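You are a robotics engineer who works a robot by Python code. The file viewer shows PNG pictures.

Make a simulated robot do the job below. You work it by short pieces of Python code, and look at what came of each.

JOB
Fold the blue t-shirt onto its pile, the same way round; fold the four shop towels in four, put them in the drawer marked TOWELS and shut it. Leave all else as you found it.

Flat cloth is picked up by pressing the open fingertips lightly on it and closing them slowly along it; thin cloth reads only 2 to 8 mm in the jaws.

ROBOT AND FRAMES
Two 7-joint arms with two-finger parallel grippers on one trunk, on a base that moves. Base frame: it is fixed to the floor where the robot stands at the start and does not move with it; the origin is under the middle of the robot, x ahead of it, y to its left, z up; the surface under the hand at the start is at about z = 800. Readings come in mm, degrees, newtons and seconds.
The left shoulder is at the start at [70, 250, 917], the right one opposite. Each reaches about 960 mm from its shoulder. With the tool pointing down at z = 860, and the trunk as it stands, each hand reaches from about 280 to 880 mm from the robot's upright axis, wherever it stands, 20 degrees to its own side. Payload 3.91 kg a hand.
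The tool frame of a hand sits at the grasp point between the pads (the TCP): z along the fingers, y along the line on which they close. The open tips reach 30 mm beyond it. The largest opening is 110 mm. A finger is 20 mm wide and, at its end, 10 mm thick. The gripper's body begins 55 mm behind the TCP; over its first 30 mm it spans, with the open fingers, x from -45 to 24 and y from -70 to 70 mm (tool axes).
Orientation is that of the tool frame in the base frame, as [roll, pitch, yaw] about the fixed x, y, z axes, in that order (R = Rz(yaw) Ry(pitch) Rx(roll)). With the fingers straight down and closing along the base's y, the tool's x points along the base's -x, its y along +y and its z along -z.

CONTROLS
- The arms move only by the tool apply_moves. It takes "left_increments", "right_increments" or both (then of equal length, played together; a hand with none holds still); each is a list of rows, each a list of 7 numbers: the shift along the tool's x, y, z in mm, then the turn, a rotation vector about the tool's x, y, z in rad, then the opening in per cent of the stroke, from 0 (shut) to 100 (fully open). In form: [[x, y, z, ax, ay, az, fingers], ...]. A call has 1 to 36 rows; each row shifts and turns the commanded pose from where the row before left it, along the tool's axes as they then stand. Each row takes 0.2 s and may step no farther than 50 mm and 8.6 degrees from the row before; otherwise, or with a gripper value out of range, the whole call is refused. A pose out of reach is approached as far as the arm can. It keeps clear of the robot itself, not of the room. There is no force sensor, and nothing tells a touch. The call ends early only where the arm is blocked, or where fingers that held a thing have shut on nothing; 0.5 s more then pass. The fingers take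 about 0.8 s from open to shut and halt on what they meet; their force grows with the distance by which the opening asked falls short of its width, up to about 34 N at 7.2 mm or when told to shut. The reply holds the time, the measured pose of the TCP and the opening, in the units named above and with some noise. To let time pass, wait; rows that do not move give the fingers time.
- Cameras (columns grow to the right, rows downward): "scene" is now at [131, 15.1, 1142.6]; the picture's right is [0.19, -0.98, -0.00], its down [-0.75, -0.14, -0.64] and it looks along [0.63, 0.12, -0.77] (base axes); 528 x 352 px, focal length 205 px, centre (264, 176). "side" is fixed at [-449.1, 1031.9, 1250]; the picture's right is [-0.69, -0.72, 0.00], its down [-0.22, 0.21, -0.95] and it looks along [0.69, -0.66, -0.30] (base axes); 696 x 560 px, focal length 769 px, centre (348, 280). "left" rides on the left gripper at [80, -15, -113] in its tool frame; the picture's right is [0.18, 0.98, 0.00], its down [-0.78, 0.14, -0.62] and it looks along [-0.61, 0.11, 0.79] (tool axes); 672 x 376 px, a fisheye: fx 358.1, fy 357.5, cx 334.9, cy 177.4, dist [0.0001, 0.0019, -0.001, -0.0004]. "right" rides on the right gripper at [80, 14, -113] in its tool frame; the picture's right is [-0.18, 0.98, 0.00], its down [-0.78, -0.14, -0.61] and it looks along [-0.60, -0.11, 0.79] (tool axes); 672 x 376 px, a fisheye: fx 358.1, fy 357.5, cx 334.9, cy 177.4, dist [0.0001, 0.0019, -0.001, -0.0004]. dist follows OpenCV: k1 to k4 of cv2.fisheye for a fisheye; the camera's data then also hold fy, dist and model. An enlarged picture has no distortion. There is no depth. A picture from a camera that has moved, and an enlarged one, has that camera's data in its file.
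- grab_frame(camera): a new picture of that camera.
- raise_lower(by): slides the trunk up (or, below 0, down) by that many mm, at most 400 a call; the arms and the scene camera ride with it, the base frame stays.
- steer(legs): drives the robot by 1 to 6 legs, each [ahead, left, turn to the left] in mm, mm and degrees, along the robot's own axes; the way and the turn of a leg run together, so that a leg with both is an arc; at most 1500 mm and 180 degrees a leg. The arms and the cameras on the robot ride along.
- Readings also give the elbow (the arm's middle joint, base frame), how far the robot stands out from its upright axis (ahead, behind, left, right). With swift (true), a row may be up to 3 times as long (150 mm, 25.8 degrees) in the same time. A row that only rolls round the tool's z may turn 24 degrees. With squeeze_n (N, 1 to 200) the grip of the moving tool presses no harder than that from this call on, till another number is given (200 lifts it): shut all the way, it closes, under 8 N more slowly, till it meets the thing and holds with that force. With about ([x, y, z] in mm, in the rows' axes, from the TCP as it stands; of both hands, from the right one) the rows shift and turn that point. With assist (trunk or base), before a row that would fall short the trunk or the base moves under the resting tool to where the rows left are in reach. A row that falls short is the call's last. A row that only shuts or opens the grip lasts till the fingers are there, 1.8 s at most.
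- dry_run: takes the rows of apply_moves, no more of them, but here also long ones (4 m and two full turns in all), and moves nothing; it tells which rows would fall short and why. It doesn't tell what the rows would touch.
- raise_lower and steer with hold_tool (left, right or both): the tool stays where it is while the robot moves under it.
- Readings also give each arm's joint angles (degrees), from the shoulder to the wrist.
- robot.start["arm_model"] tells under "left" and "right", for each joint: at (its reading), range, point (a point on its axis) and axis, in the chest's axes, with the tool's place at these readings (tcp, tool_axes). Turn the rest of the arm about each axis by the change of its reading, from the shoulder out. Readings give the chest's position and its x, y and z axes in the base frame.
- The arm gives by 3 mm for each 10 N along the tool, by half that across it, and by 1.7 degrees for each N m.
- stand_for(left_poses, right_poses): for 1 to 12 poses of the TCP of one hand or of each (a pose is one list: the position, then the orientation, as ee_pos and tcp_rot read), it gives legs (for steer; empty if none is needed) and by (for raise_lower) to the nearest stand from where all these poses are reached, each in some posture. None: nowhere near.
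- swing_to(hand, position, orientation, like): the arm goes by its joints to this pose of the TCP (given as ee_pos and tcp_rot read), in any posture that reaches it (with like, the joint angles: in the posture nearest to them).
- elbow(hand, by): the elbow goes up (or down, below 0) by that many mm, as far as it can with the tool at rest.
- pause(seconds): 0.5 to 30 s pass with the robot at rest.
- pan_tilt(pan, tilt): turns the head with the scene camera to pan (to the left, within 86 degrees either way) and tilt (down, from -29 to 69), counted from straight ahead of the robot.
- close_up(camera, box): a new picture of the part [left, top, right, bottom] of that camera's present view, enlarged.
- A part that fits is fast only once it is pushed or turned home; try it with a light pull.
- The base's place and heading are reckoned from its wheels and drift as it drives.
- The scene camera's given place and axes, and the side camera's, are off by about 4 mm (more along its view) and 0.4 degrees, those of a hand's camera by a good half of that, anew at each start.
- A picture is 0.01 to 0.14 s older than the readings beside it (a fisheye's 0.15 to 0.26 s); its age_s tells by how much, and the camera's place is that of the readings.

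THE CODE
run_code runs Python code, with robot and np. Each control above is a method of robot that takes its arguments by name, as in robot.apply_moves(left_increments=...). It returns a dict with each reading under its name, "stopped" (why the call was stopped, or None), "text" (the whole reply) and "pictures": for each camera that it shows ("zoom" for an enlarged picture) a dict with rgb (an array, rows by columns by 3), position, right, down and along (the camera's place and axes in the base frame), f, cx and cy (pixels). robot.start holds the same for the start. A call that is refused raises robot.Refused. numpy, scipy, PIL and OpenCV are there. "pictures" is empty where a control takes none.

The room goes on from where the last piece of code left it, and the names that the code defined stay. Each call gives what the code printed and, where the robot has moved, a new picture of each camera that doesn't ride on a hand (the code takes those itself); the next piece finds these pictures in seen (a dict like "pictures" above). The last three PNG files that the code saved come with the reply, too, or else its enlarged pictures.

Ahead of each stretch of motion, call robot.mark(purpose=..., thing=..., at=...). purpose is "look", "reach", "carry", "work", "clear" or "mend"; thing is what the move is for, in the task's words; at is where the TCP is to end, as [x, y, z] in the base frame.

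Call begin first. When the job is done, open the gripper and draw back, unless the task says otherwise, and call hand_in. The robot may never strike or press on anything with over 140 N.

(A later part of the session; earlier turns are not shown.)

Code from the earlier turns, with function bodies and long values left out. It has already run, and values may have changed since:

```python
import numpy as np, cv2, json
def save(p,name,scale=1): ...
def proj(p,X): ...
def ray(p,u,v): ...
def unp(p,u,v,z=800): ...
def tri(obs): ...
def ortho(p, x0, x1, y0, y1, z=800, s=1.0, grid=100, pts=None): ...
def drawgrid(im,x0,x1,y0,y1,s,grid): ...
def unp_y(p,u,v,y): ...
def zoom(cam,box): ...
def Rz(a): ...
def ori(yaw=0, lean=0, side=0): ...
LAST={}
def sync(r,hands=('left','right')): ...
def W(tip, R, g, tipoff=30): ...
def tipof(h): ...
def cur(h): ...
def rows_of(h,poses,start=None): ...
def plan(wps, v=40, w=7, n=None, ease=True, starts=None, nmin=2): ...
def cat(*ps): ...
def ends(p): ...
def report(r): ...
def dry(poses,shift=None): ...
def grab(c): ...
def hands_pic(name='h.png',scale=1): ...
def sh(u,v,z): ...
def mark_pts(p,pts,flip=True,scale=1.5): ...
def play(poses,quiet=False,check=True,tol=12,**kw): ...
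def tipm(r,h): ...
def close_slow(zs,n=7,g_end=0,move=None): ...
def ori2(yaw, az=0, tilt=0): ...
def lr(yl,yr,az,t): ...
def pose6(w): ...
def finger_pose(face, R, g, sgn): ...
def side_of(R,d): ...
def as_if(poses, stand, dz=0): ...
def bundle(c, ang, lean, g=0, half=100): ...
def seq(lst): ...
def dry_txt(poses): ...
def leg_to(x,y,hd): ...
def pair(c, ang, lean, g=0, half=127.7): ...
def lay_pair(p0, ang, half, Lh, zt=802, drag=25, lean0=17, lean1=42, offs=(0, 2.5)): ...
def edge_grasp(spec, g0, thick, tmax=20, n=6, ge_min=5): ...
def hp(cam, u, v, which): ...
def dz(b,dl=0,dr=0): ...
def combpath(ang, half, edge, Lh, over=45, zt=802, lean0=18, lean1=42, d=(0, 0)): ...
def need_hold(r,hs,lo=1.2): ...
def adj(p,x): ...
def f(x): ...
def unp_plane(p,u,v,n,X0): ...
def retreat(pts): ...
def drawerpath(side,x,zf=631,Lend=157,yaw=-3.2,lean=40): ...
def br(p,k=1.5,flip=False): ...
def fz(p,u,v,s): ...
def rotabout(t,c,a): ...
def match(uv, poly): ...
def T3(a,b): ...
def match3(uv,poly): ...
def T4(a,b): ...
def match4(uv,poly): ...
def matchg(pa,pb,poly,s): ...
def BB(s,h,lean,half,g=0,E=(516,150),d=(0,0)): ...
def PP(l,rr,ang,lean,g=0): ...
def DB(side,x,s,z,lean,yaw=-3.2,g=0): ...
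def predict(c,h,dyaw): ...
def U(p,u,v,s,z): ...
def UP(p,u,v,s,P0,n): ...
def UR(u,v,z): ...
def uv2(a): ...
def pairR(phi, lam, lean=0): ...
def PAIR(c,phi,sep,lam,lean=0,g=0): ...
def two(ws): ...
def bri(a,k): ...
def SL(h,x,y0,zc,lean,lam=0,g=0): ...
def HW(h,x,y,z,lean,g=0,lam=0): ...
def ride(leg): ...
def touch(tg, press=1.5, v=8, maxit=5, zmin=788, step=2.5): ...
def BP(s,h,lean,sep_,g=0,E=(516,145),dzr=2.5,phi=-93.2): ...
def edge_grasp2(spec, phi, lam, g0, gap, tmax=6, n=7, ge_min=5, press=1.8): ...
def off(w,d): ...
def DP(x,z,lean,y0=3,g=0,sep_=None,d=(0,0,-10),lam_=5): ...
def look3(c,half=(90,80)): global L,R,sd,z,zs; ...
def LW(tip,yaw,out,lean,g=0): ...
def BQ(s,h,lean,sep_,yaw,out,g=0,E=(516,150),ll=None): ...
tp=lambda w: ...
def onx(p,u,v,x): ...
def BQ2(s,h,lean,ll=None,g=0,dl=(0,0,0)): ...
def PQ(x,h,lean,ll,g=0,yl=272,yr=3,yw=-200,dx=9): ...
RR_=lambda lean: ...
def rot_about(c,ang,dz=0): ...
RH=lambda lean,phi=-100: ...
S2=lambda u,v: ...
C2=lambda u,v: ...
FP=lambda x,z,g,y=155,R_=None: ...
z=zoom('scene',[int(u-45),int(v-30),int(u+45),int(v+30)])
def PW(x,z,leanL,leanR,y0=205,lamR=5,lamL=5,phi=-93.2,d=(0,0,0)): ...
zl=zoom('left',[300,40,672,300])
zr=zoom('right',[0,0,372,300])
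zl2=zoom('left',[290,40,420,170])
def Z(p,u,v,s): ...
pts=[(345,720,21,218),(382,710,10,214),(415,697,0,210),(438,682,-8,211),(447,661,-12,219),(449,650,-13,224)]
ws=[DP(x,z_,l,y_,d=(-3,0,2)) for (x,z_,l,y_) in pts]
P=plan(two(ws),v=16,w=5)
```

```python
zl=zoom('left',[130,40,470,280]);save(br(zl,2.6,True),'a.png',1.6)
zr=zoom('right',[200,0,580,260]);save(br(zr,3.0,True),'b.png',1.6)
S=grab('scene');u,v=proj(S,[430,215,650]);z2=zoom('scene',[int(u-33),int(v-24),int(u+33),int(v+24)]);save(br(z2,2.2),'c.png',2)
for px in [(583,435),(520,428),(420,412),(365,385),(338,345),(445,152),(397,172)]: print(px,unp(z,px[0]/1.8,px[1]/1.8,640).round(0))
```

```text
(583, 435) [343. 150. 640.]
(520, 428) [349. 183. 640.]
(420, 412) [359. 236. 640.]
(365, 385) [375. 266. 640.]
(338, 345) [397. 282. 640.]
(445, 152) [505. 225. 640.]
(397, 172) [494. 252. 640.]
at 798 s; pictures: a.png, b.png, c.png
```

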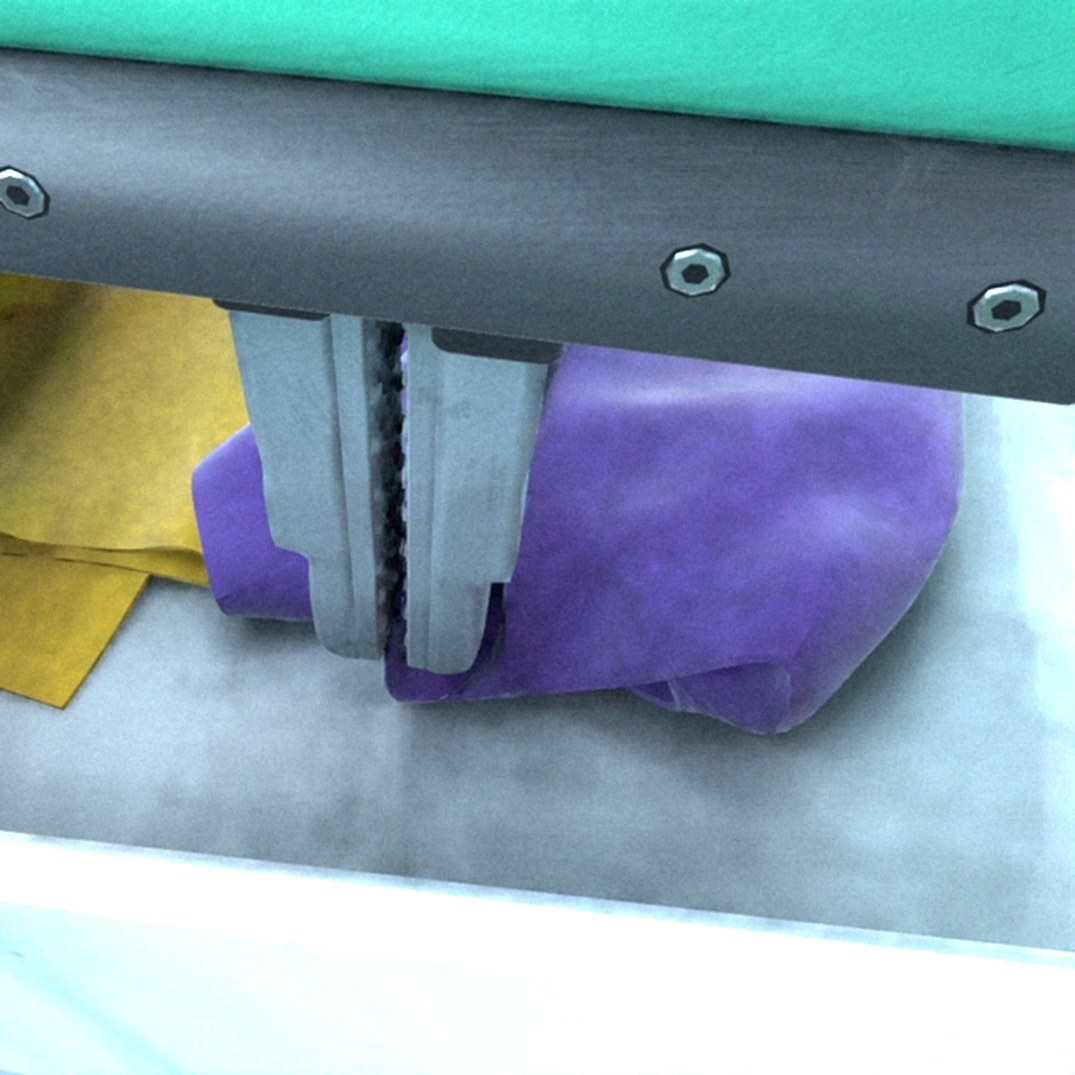

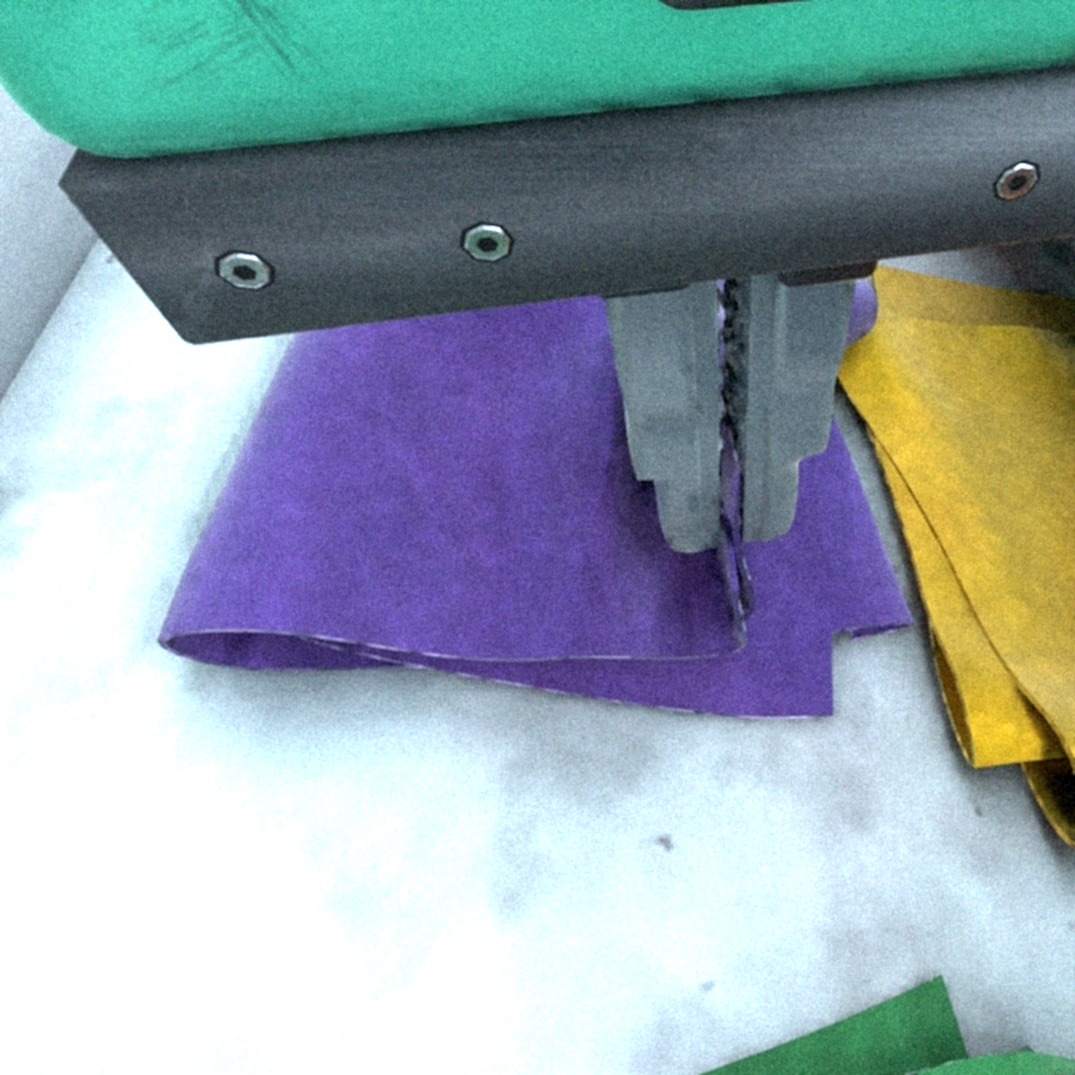

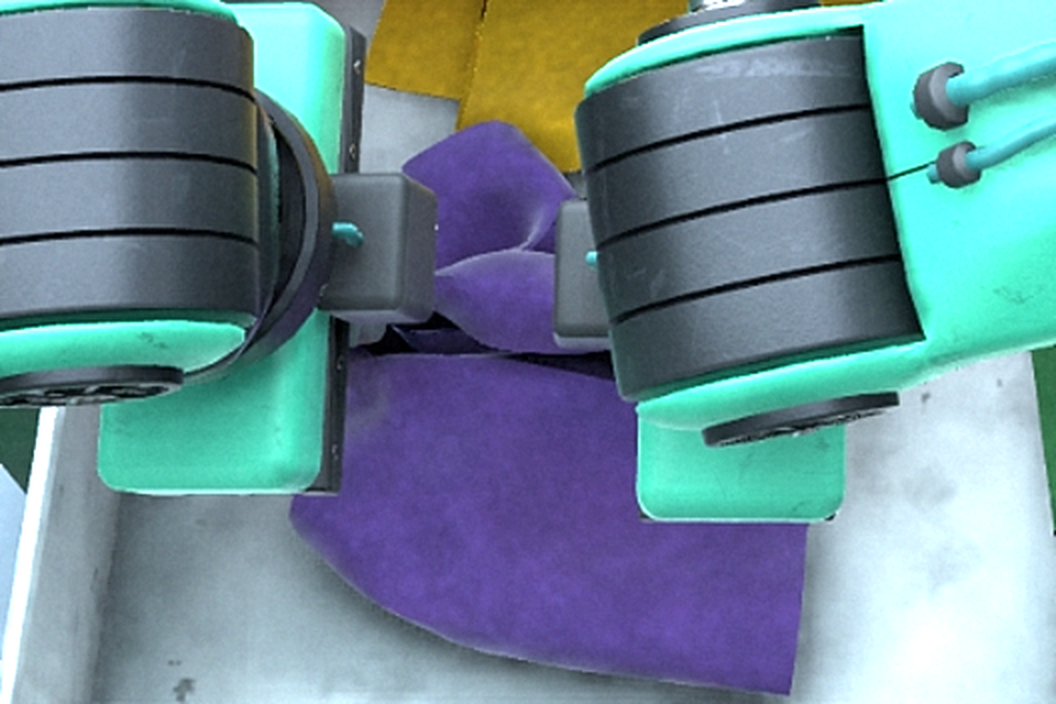

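```python
dd=(0,0,4)
up=[(438,690,-8,222),(420,760,0,220),(415,850,0,218),(430,950,0,216),(455,1050,-2,214),(490,1100,-5,214),(600,1106,-12,216),(720,1104,-20,220),(800,1098,-26,222)]
dn=[(800,1075,-26,222),(775,1035,-25,221),(735,985,-22,219),(690,930,-18,217),(640,878,-12,215),(592,835,-6,213),(562,813,-2,212),(552,808,0,212)]
w1=[DP(x,z_,l,y_,d=dd) for (x,z_,l,y_) in up];w2=[DP(x,z_,l,y_,d=(0,0,4 if z_>900 else 0)) for (x,z_,l,y_) in dn]
P1=plan(two(w1),v=32,w=6);P2=plan(two(w2),v=26,w=6,starts=ends(P1))
print(len(P1['left']),len(P2['left']));print(dry_txt(P1))
Pt={h:P1[h][::3]+[P1[h][-1]]+P2[h][::2] for h in P1};print(dry_txt(Pt))
```

```text
26 17
every row is in reach
every row is in reach
at 798 s; pictures: scene, side
```

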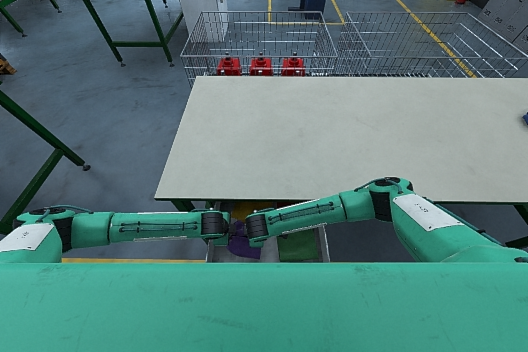

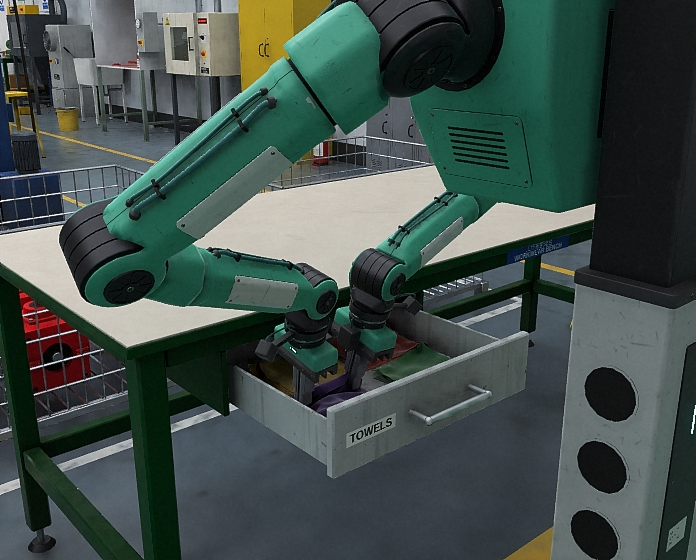

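```python
robot.mark(purpose='mend',thing='purple shop towel',at=[float(v) for v in w1[-1][1][0]])
r=play(P1)
look3(np.array([800,200,940]),half=(110,110))
```

```text
left tip [ 803.7  253.4 1098.2] err [0.7 0.9 0.2] rot err 0.2 w 3.0 q [84, 31, -73, 87, 66, -83, -38] elb [489, 569, 1216]
right tip [ 796.6  145.9 1101.3] err [-0.4  3.3 -0.8] rot err 0.2 w 2.7 q [89, 11, -80, 75, 66, -83, -27] elb [498, -178, 1246]
at 806 s; pictures: scene, side, a.png, b.png, c.png
```

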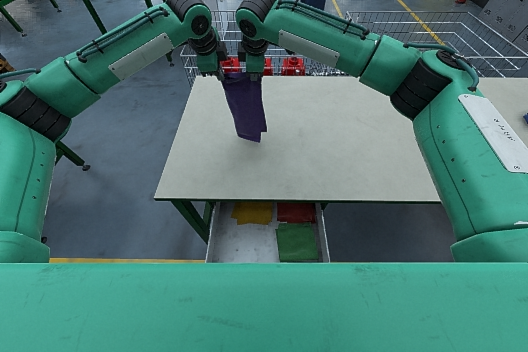

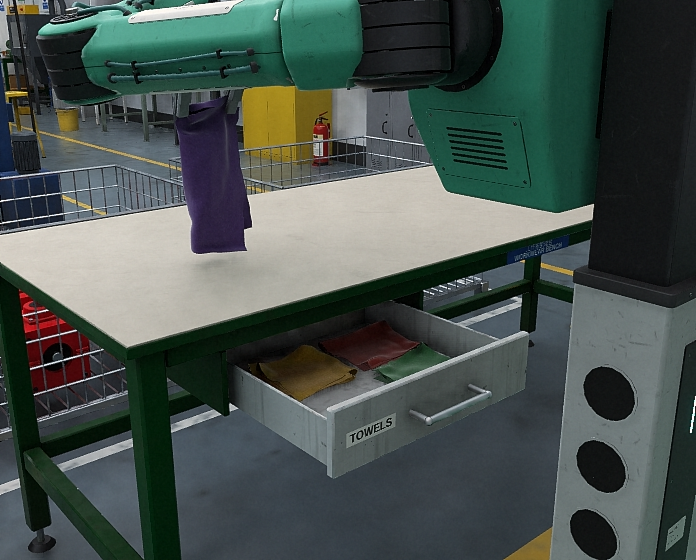

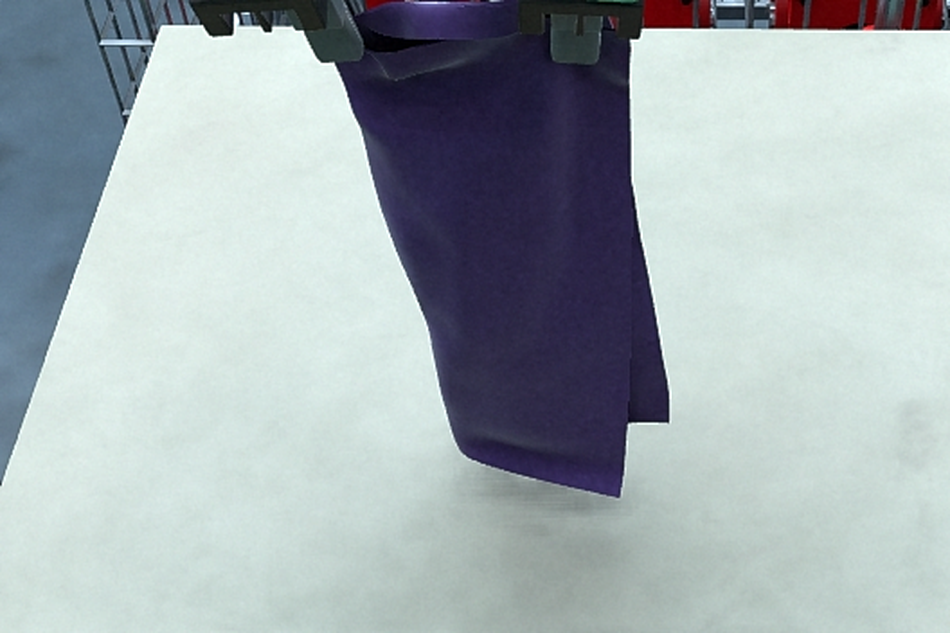

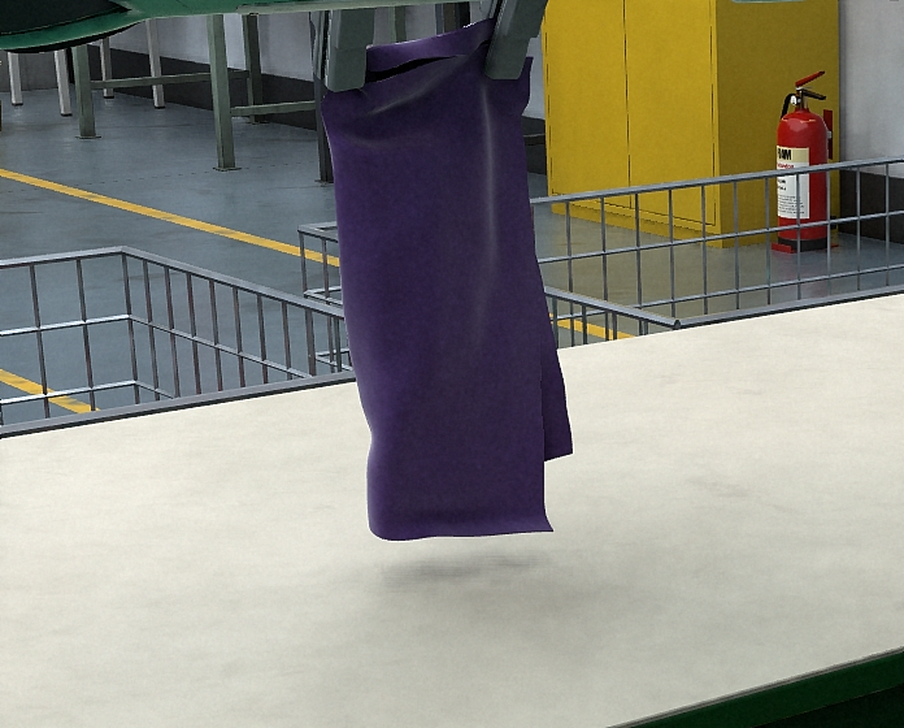

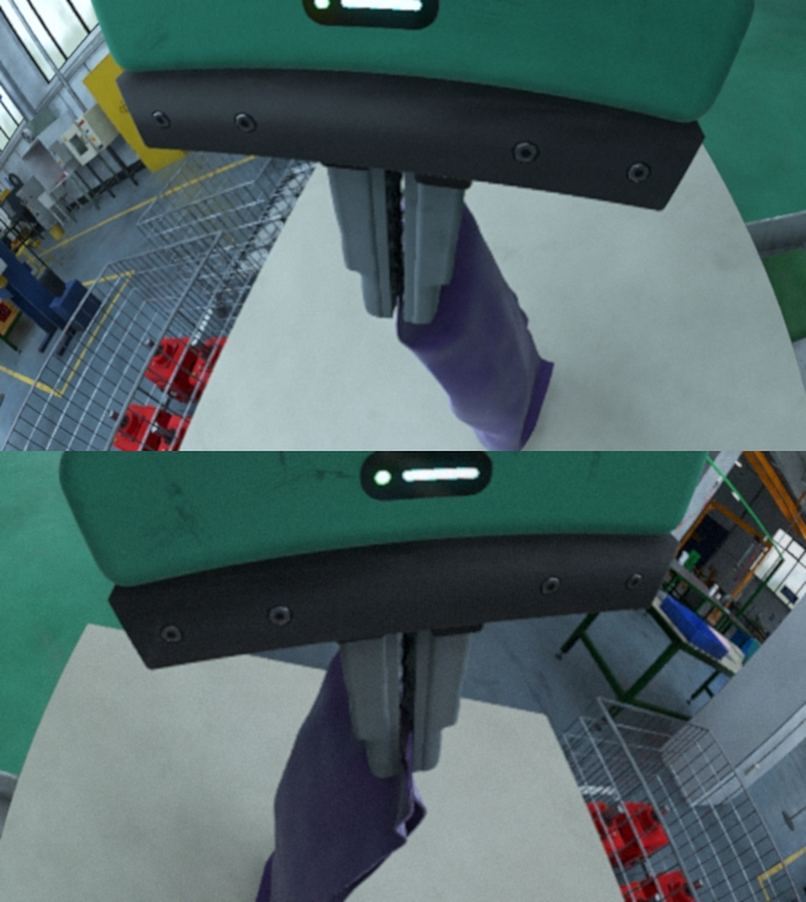

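```python
rows=[(825,1099,-28),(862,1100,-30),(892,1098,-31),(850,1086,-30),(806,1068,-28),(765,1042,-25),(727,1013,-22),(691,981,-19),(657,947,-16),(625,913,-13),(596,880,-10),(572,851,-7),(554,829,-4),(543,815,-2),(538,809,0)]
ws=[DP(x,z_,l,222-10*(1-(z_-809)/290),d=(0,0,4*(z_-809)/290)) for (x,z_,l) in rows]
P=two(ws)
print(dry_txt(P), max(np.linalg.norm(np.array(rows_of(h,P[h]))[:,:3],axis=1).max() for h in P))
robot.mark(purpose='mend',thing='purple shop towel',at=[float(v) for v in ws[-1][1][0]])
r=play(P)
look3(np.array([640,200,810]),half=(100,80))
```

```text
every row is in reach 47.20719445988271
left tip [541.  257.1 809. ] err [-0.1  0.2  0. ] rot err 0.5 w 3.0 q [58, 40, -85, 109, 64, -78, -20] elb [413, 623, 1082]
right tip [535.  150.2 810.9] err [0.  2.9 1.9] rot err 0.3 w 2.7 q [64, 18, -92, 99, 64, -80, -7] elb [445, -226, 1078]
at 810 s; pictures: scene, side, a.png, b.png, c.png
```

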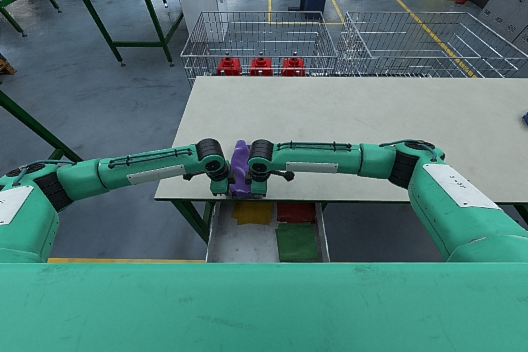

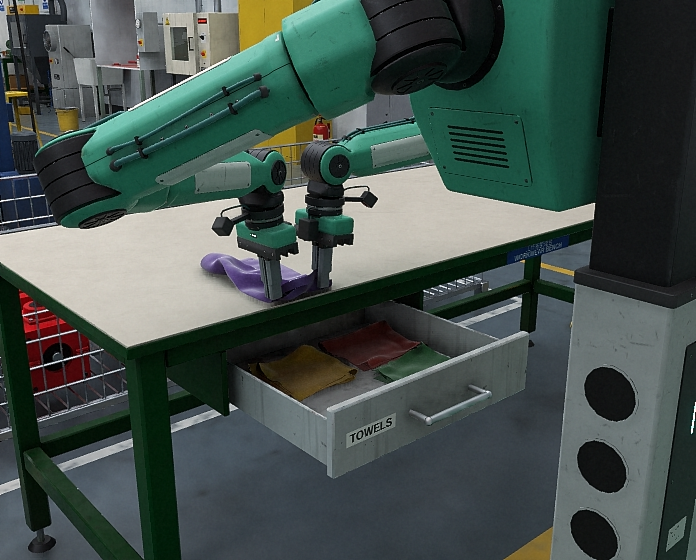

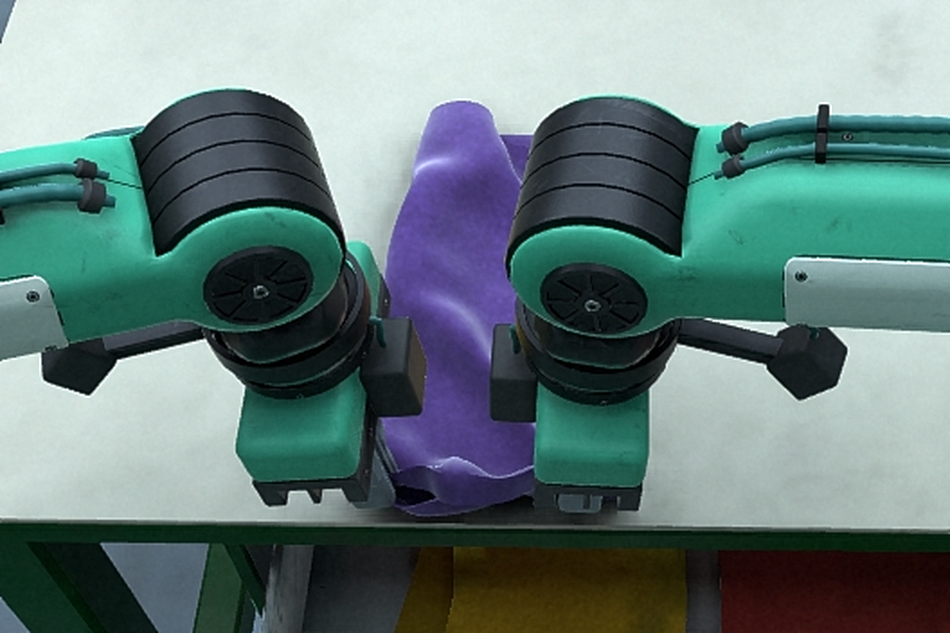

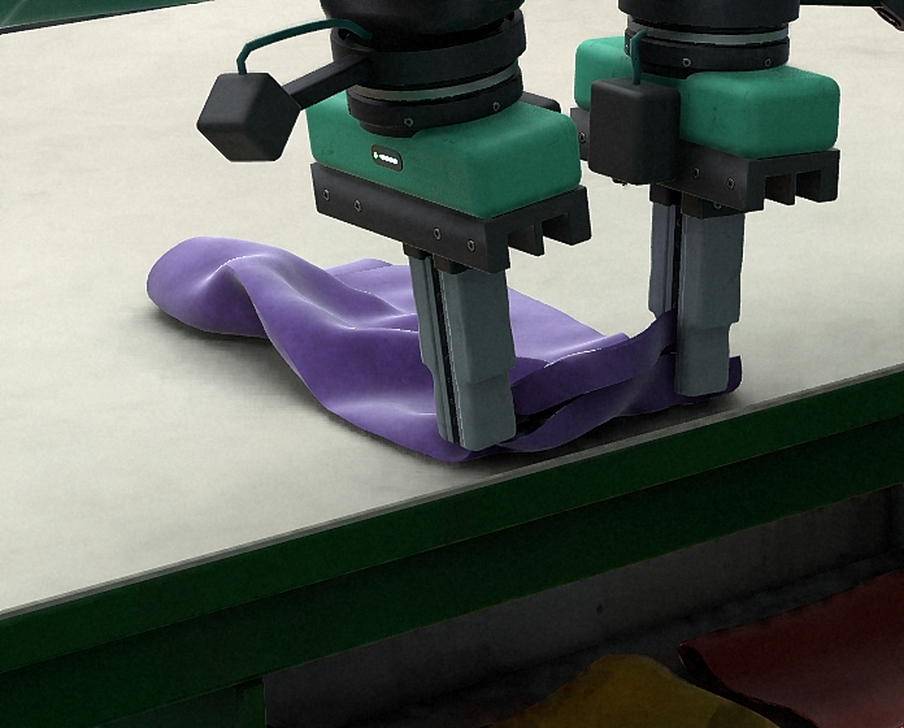

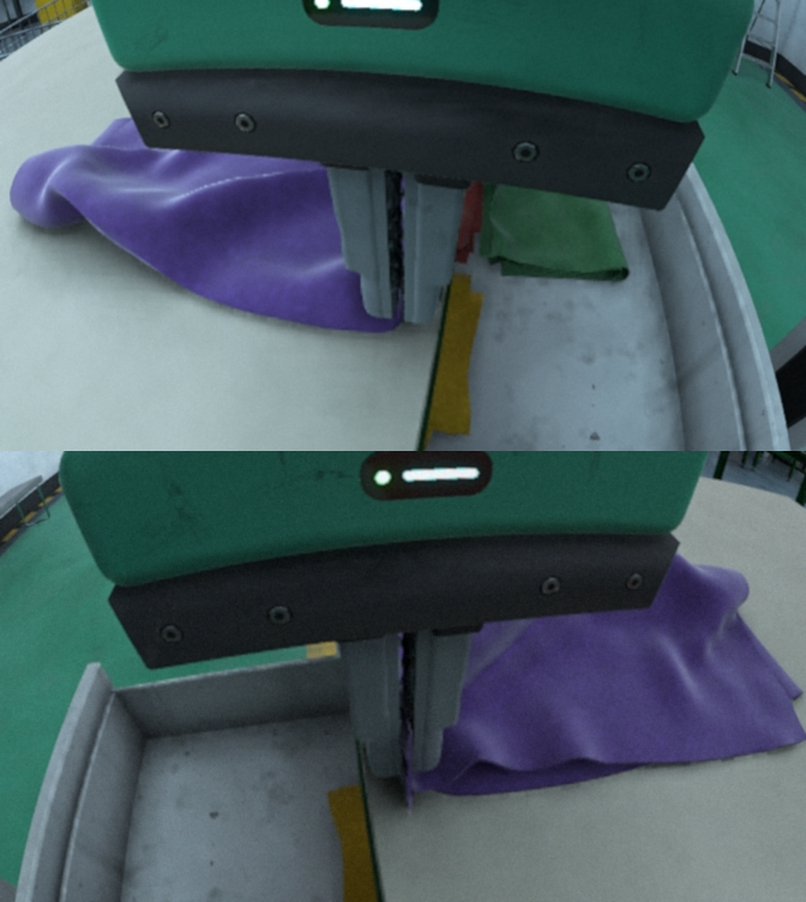

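```python
zr=zoom('right',[230,30,390,190]);save(br(zr,2.2,True),'a.png',1.8)
zr2=zoom('right',[0,20,372,300]);save(br(zr2,1.8,True),'b.png',1.6)
sd=grab('side');u,v=proj(sd,[535,190,815]);zs2=zoom('side',[int(u-45),int(v-40),int(u+40),int(v+25)]);save(br(zs2,2.4),'c.png',1.6)
```

```text
at 810 s; pictures: a.png, b.png, c.png
```

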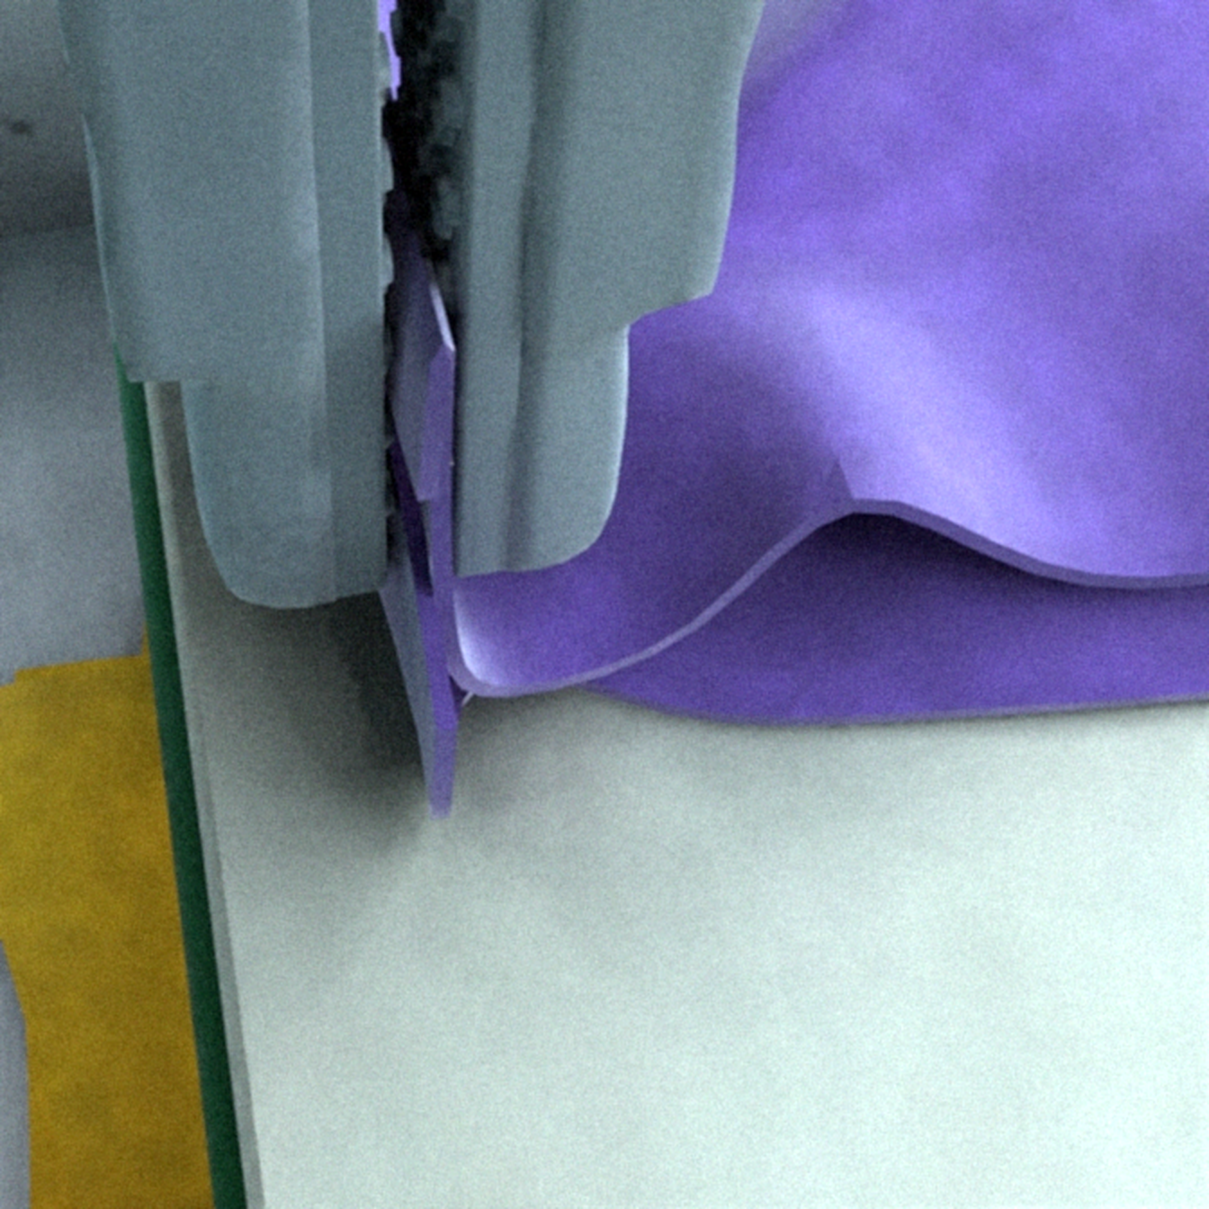

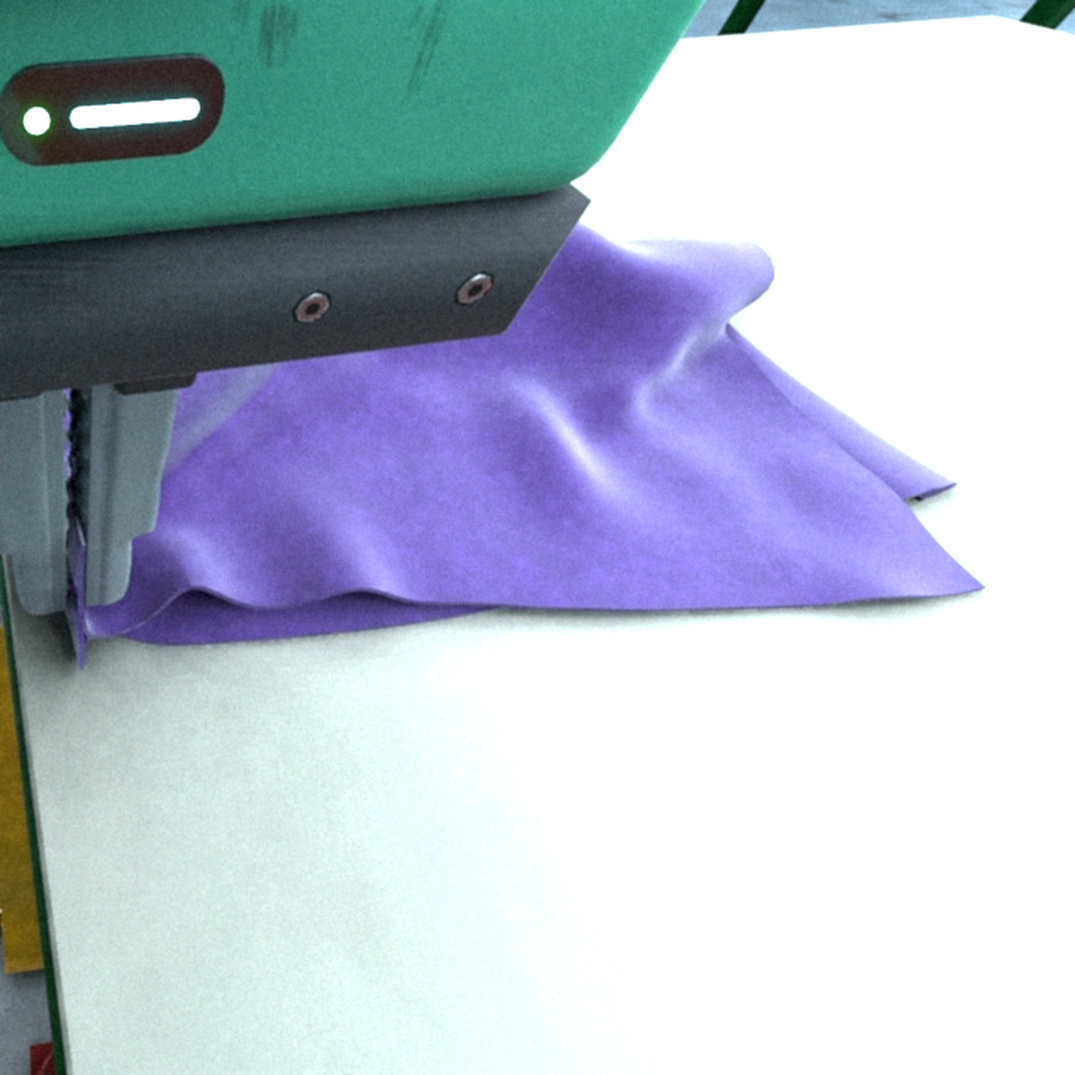

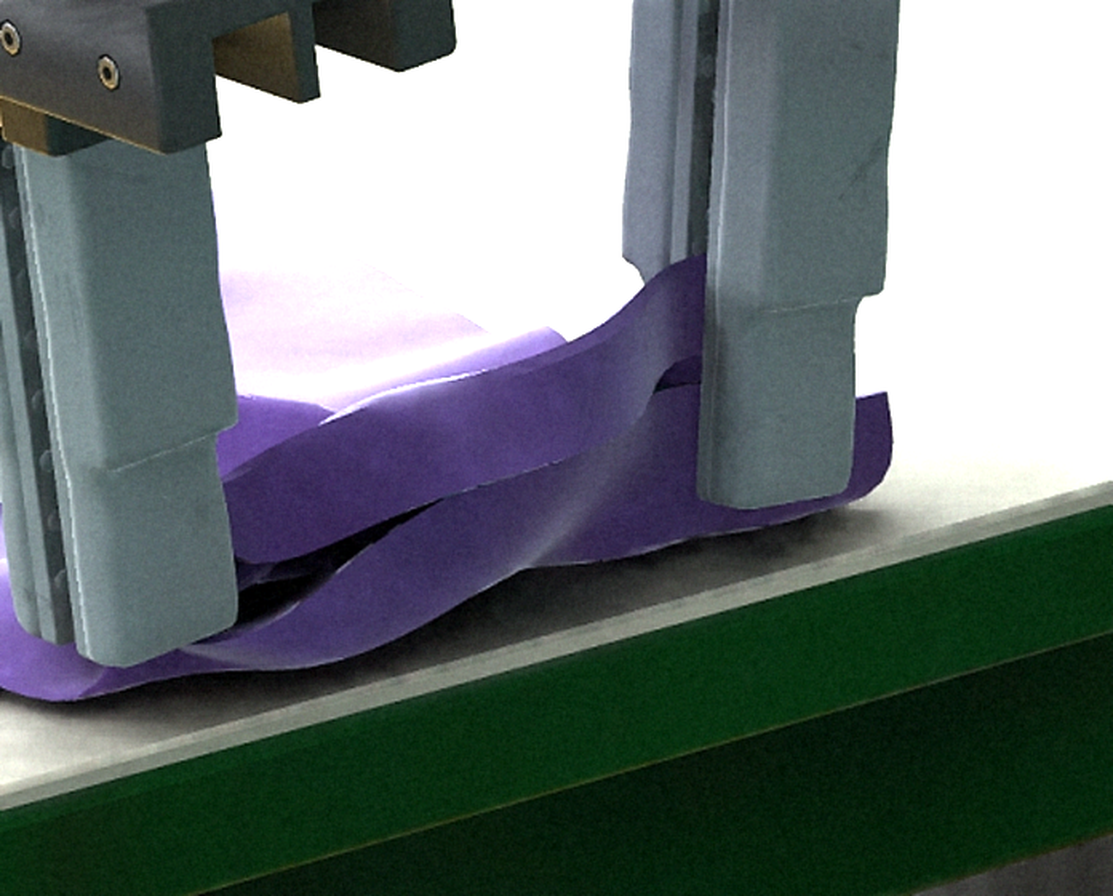

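```python
za=zoom('right',[0,90,130,220]);save(br(za,1.5,True),'a.png',1.6)
zb=zoom('left',[520,140,672,290]);save(br(zb,1.5,True),'b.png',1.4)
sd=grab('side');u,v=proj(sd,[700,220,815]);zs3=zoom('side',[int(u-50),int(v-40),int(u+50),int(v+25)]);save(br(zs3,1.5),'c.png',1.6)
print('B',U(zr2,985,588,1.6,803),'A',U(zr2,955,485,1.6,804),'L edge',U(zr2,180,645,1.6,802),U(zr2,500,607,1.6,802),'hem at loop',U(zr2,728,325,1.6,805))
print(tri([Z(zr2,765,250,1.6),(z,462/1.8,100/1.8)]))
```

```text
B [759.1  97.7 803. ] A [788.5 125.6 804. ] L edge [556.5 131.7 802. ] [638.1 122.5 802. ] hem at loop [793.9 204.6 805. ]
(array([783.79729808, 207.50360646, 834.04446482]), [1.6701835870722606, 1.6701835870721853])
at 810 s; pictures: a.png, b.png, c.png
```

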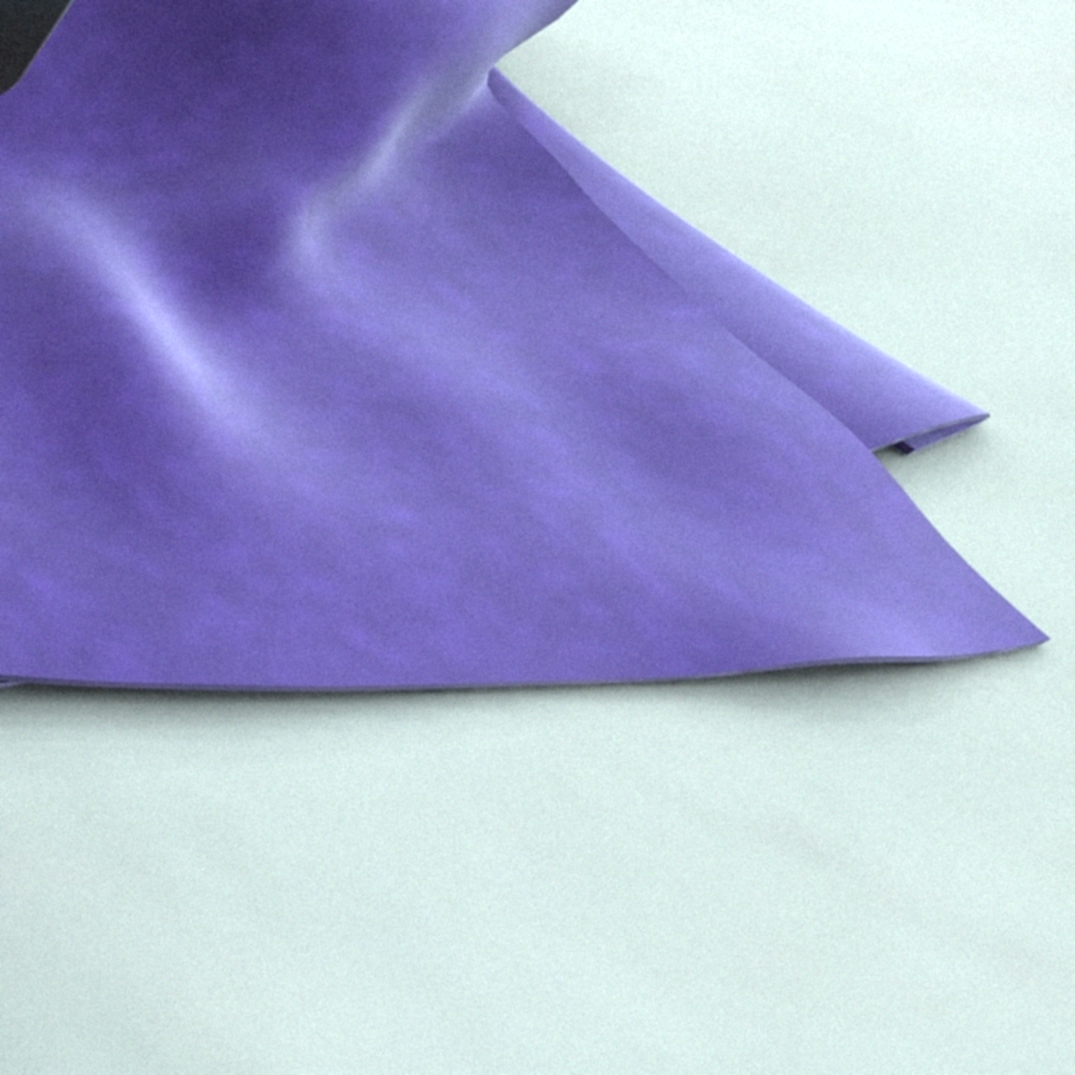

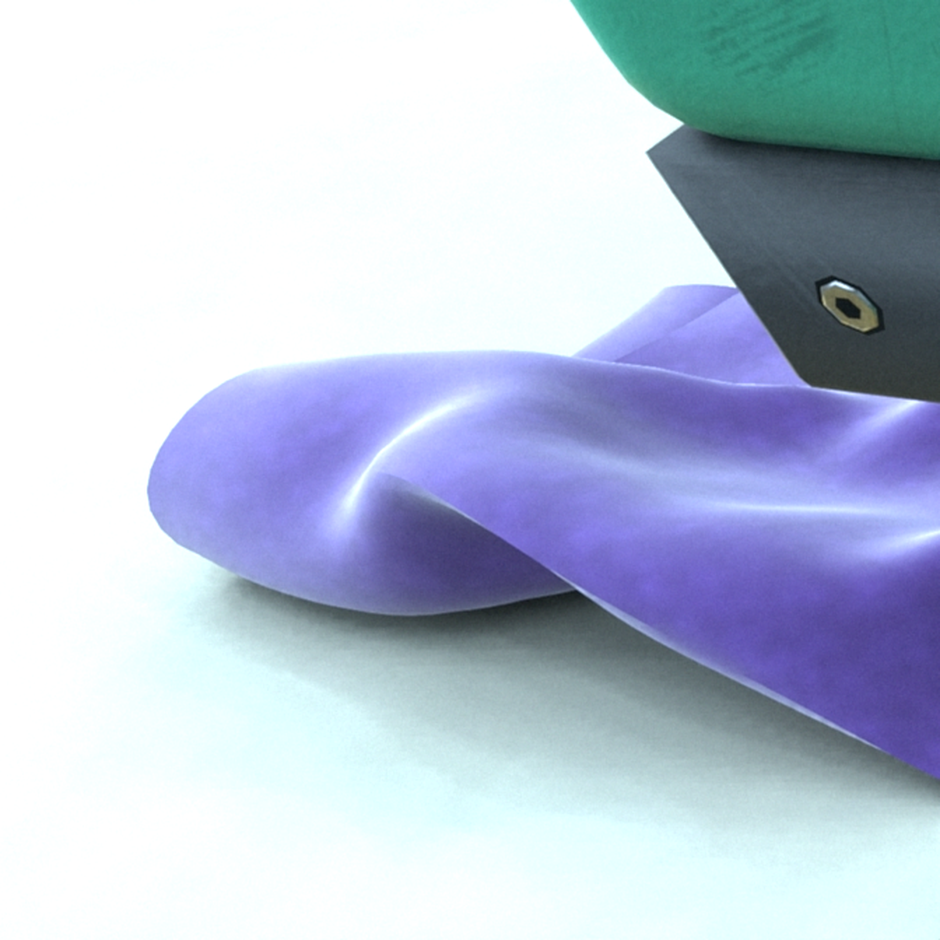

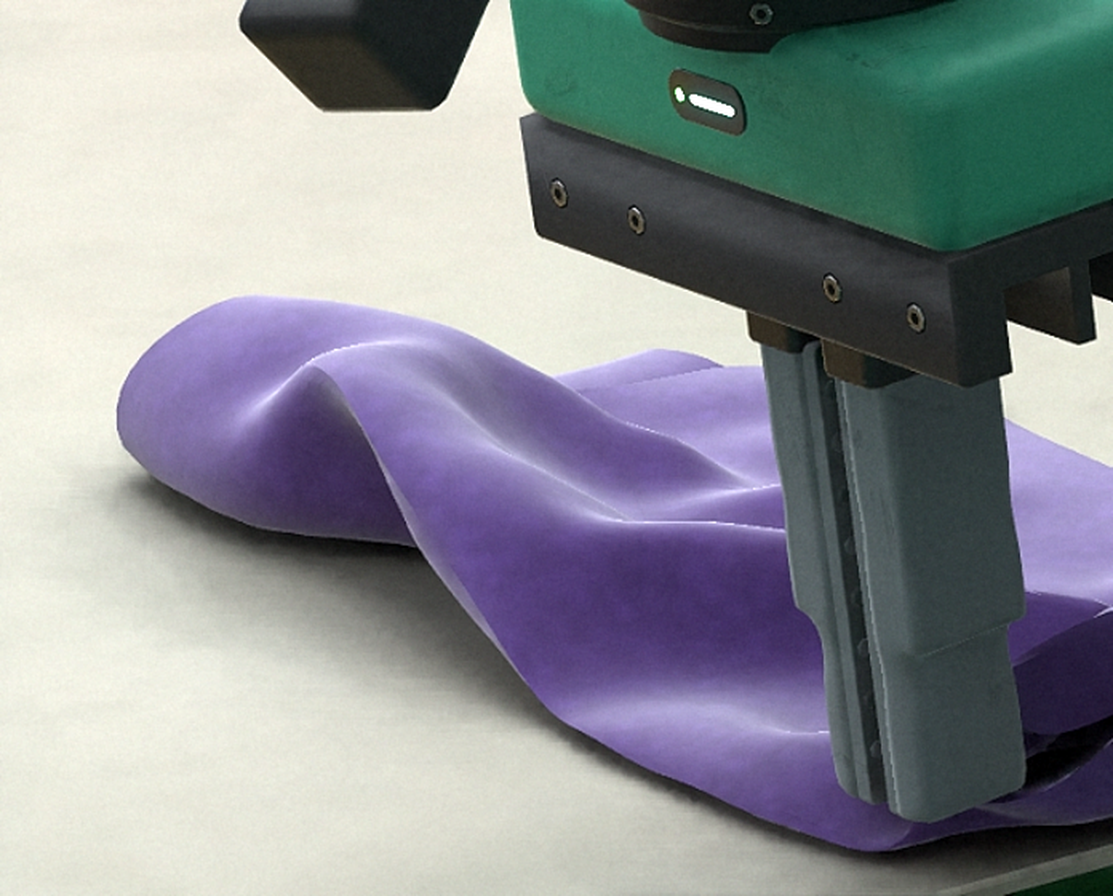

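```python
R0=cur('right')[1];ax=uv2(-3.2);sg=side_of(R0,ax)
t0=np.array(LAST['right_ee_pos'])+R0.apply([0,0,30]);print(t0,sg,ax)
F0=np.array([536.5,147.3,809.0])
ws=[finger_pose(F0+[0,0,3],R0,14,sg),finger_pose(F0+[0,0,13],R0,15,sg)]
robot.mark(purpose='mend',thing='purple shop towel',at=[float(v) for v in ws[-1][0]])
P=plan({'right':ws},n=4,ease=False)
r=play(P)
zr=zoom('right',[230,30,390,190]);save(br(zr,2.2,True),'a.png',1.6)
sd=grab('side');u,v=proj(sd,[535,190,815]);zs2=zoom('side',[int(u-45),int(v-40),int(u+40),int(v+25)]);save(br(zs2,2.4),'c.png',1.6)
```

```text
[534.94595494 150.31059539 810.91415906] -1 [ 0.99844076 -0.0558215   0.        ]
left tip [541.1 257.6 808.7] err [-0.   0.7 -0.3] rot err 0.5 w 3.0 q [58, 40, -85, 109, 64, -78, -20] elb [413, 623, 1082]
right tip [528.6 150.7 821.2] err [-0.5  3.2 -0.8] rot err 0.4 w 13.8 q [64, 18, -91, 101, 64, -81, -6] elb [446, -228, 1081]
at 812 s; pictures: scene, side, a.png, c.png
```

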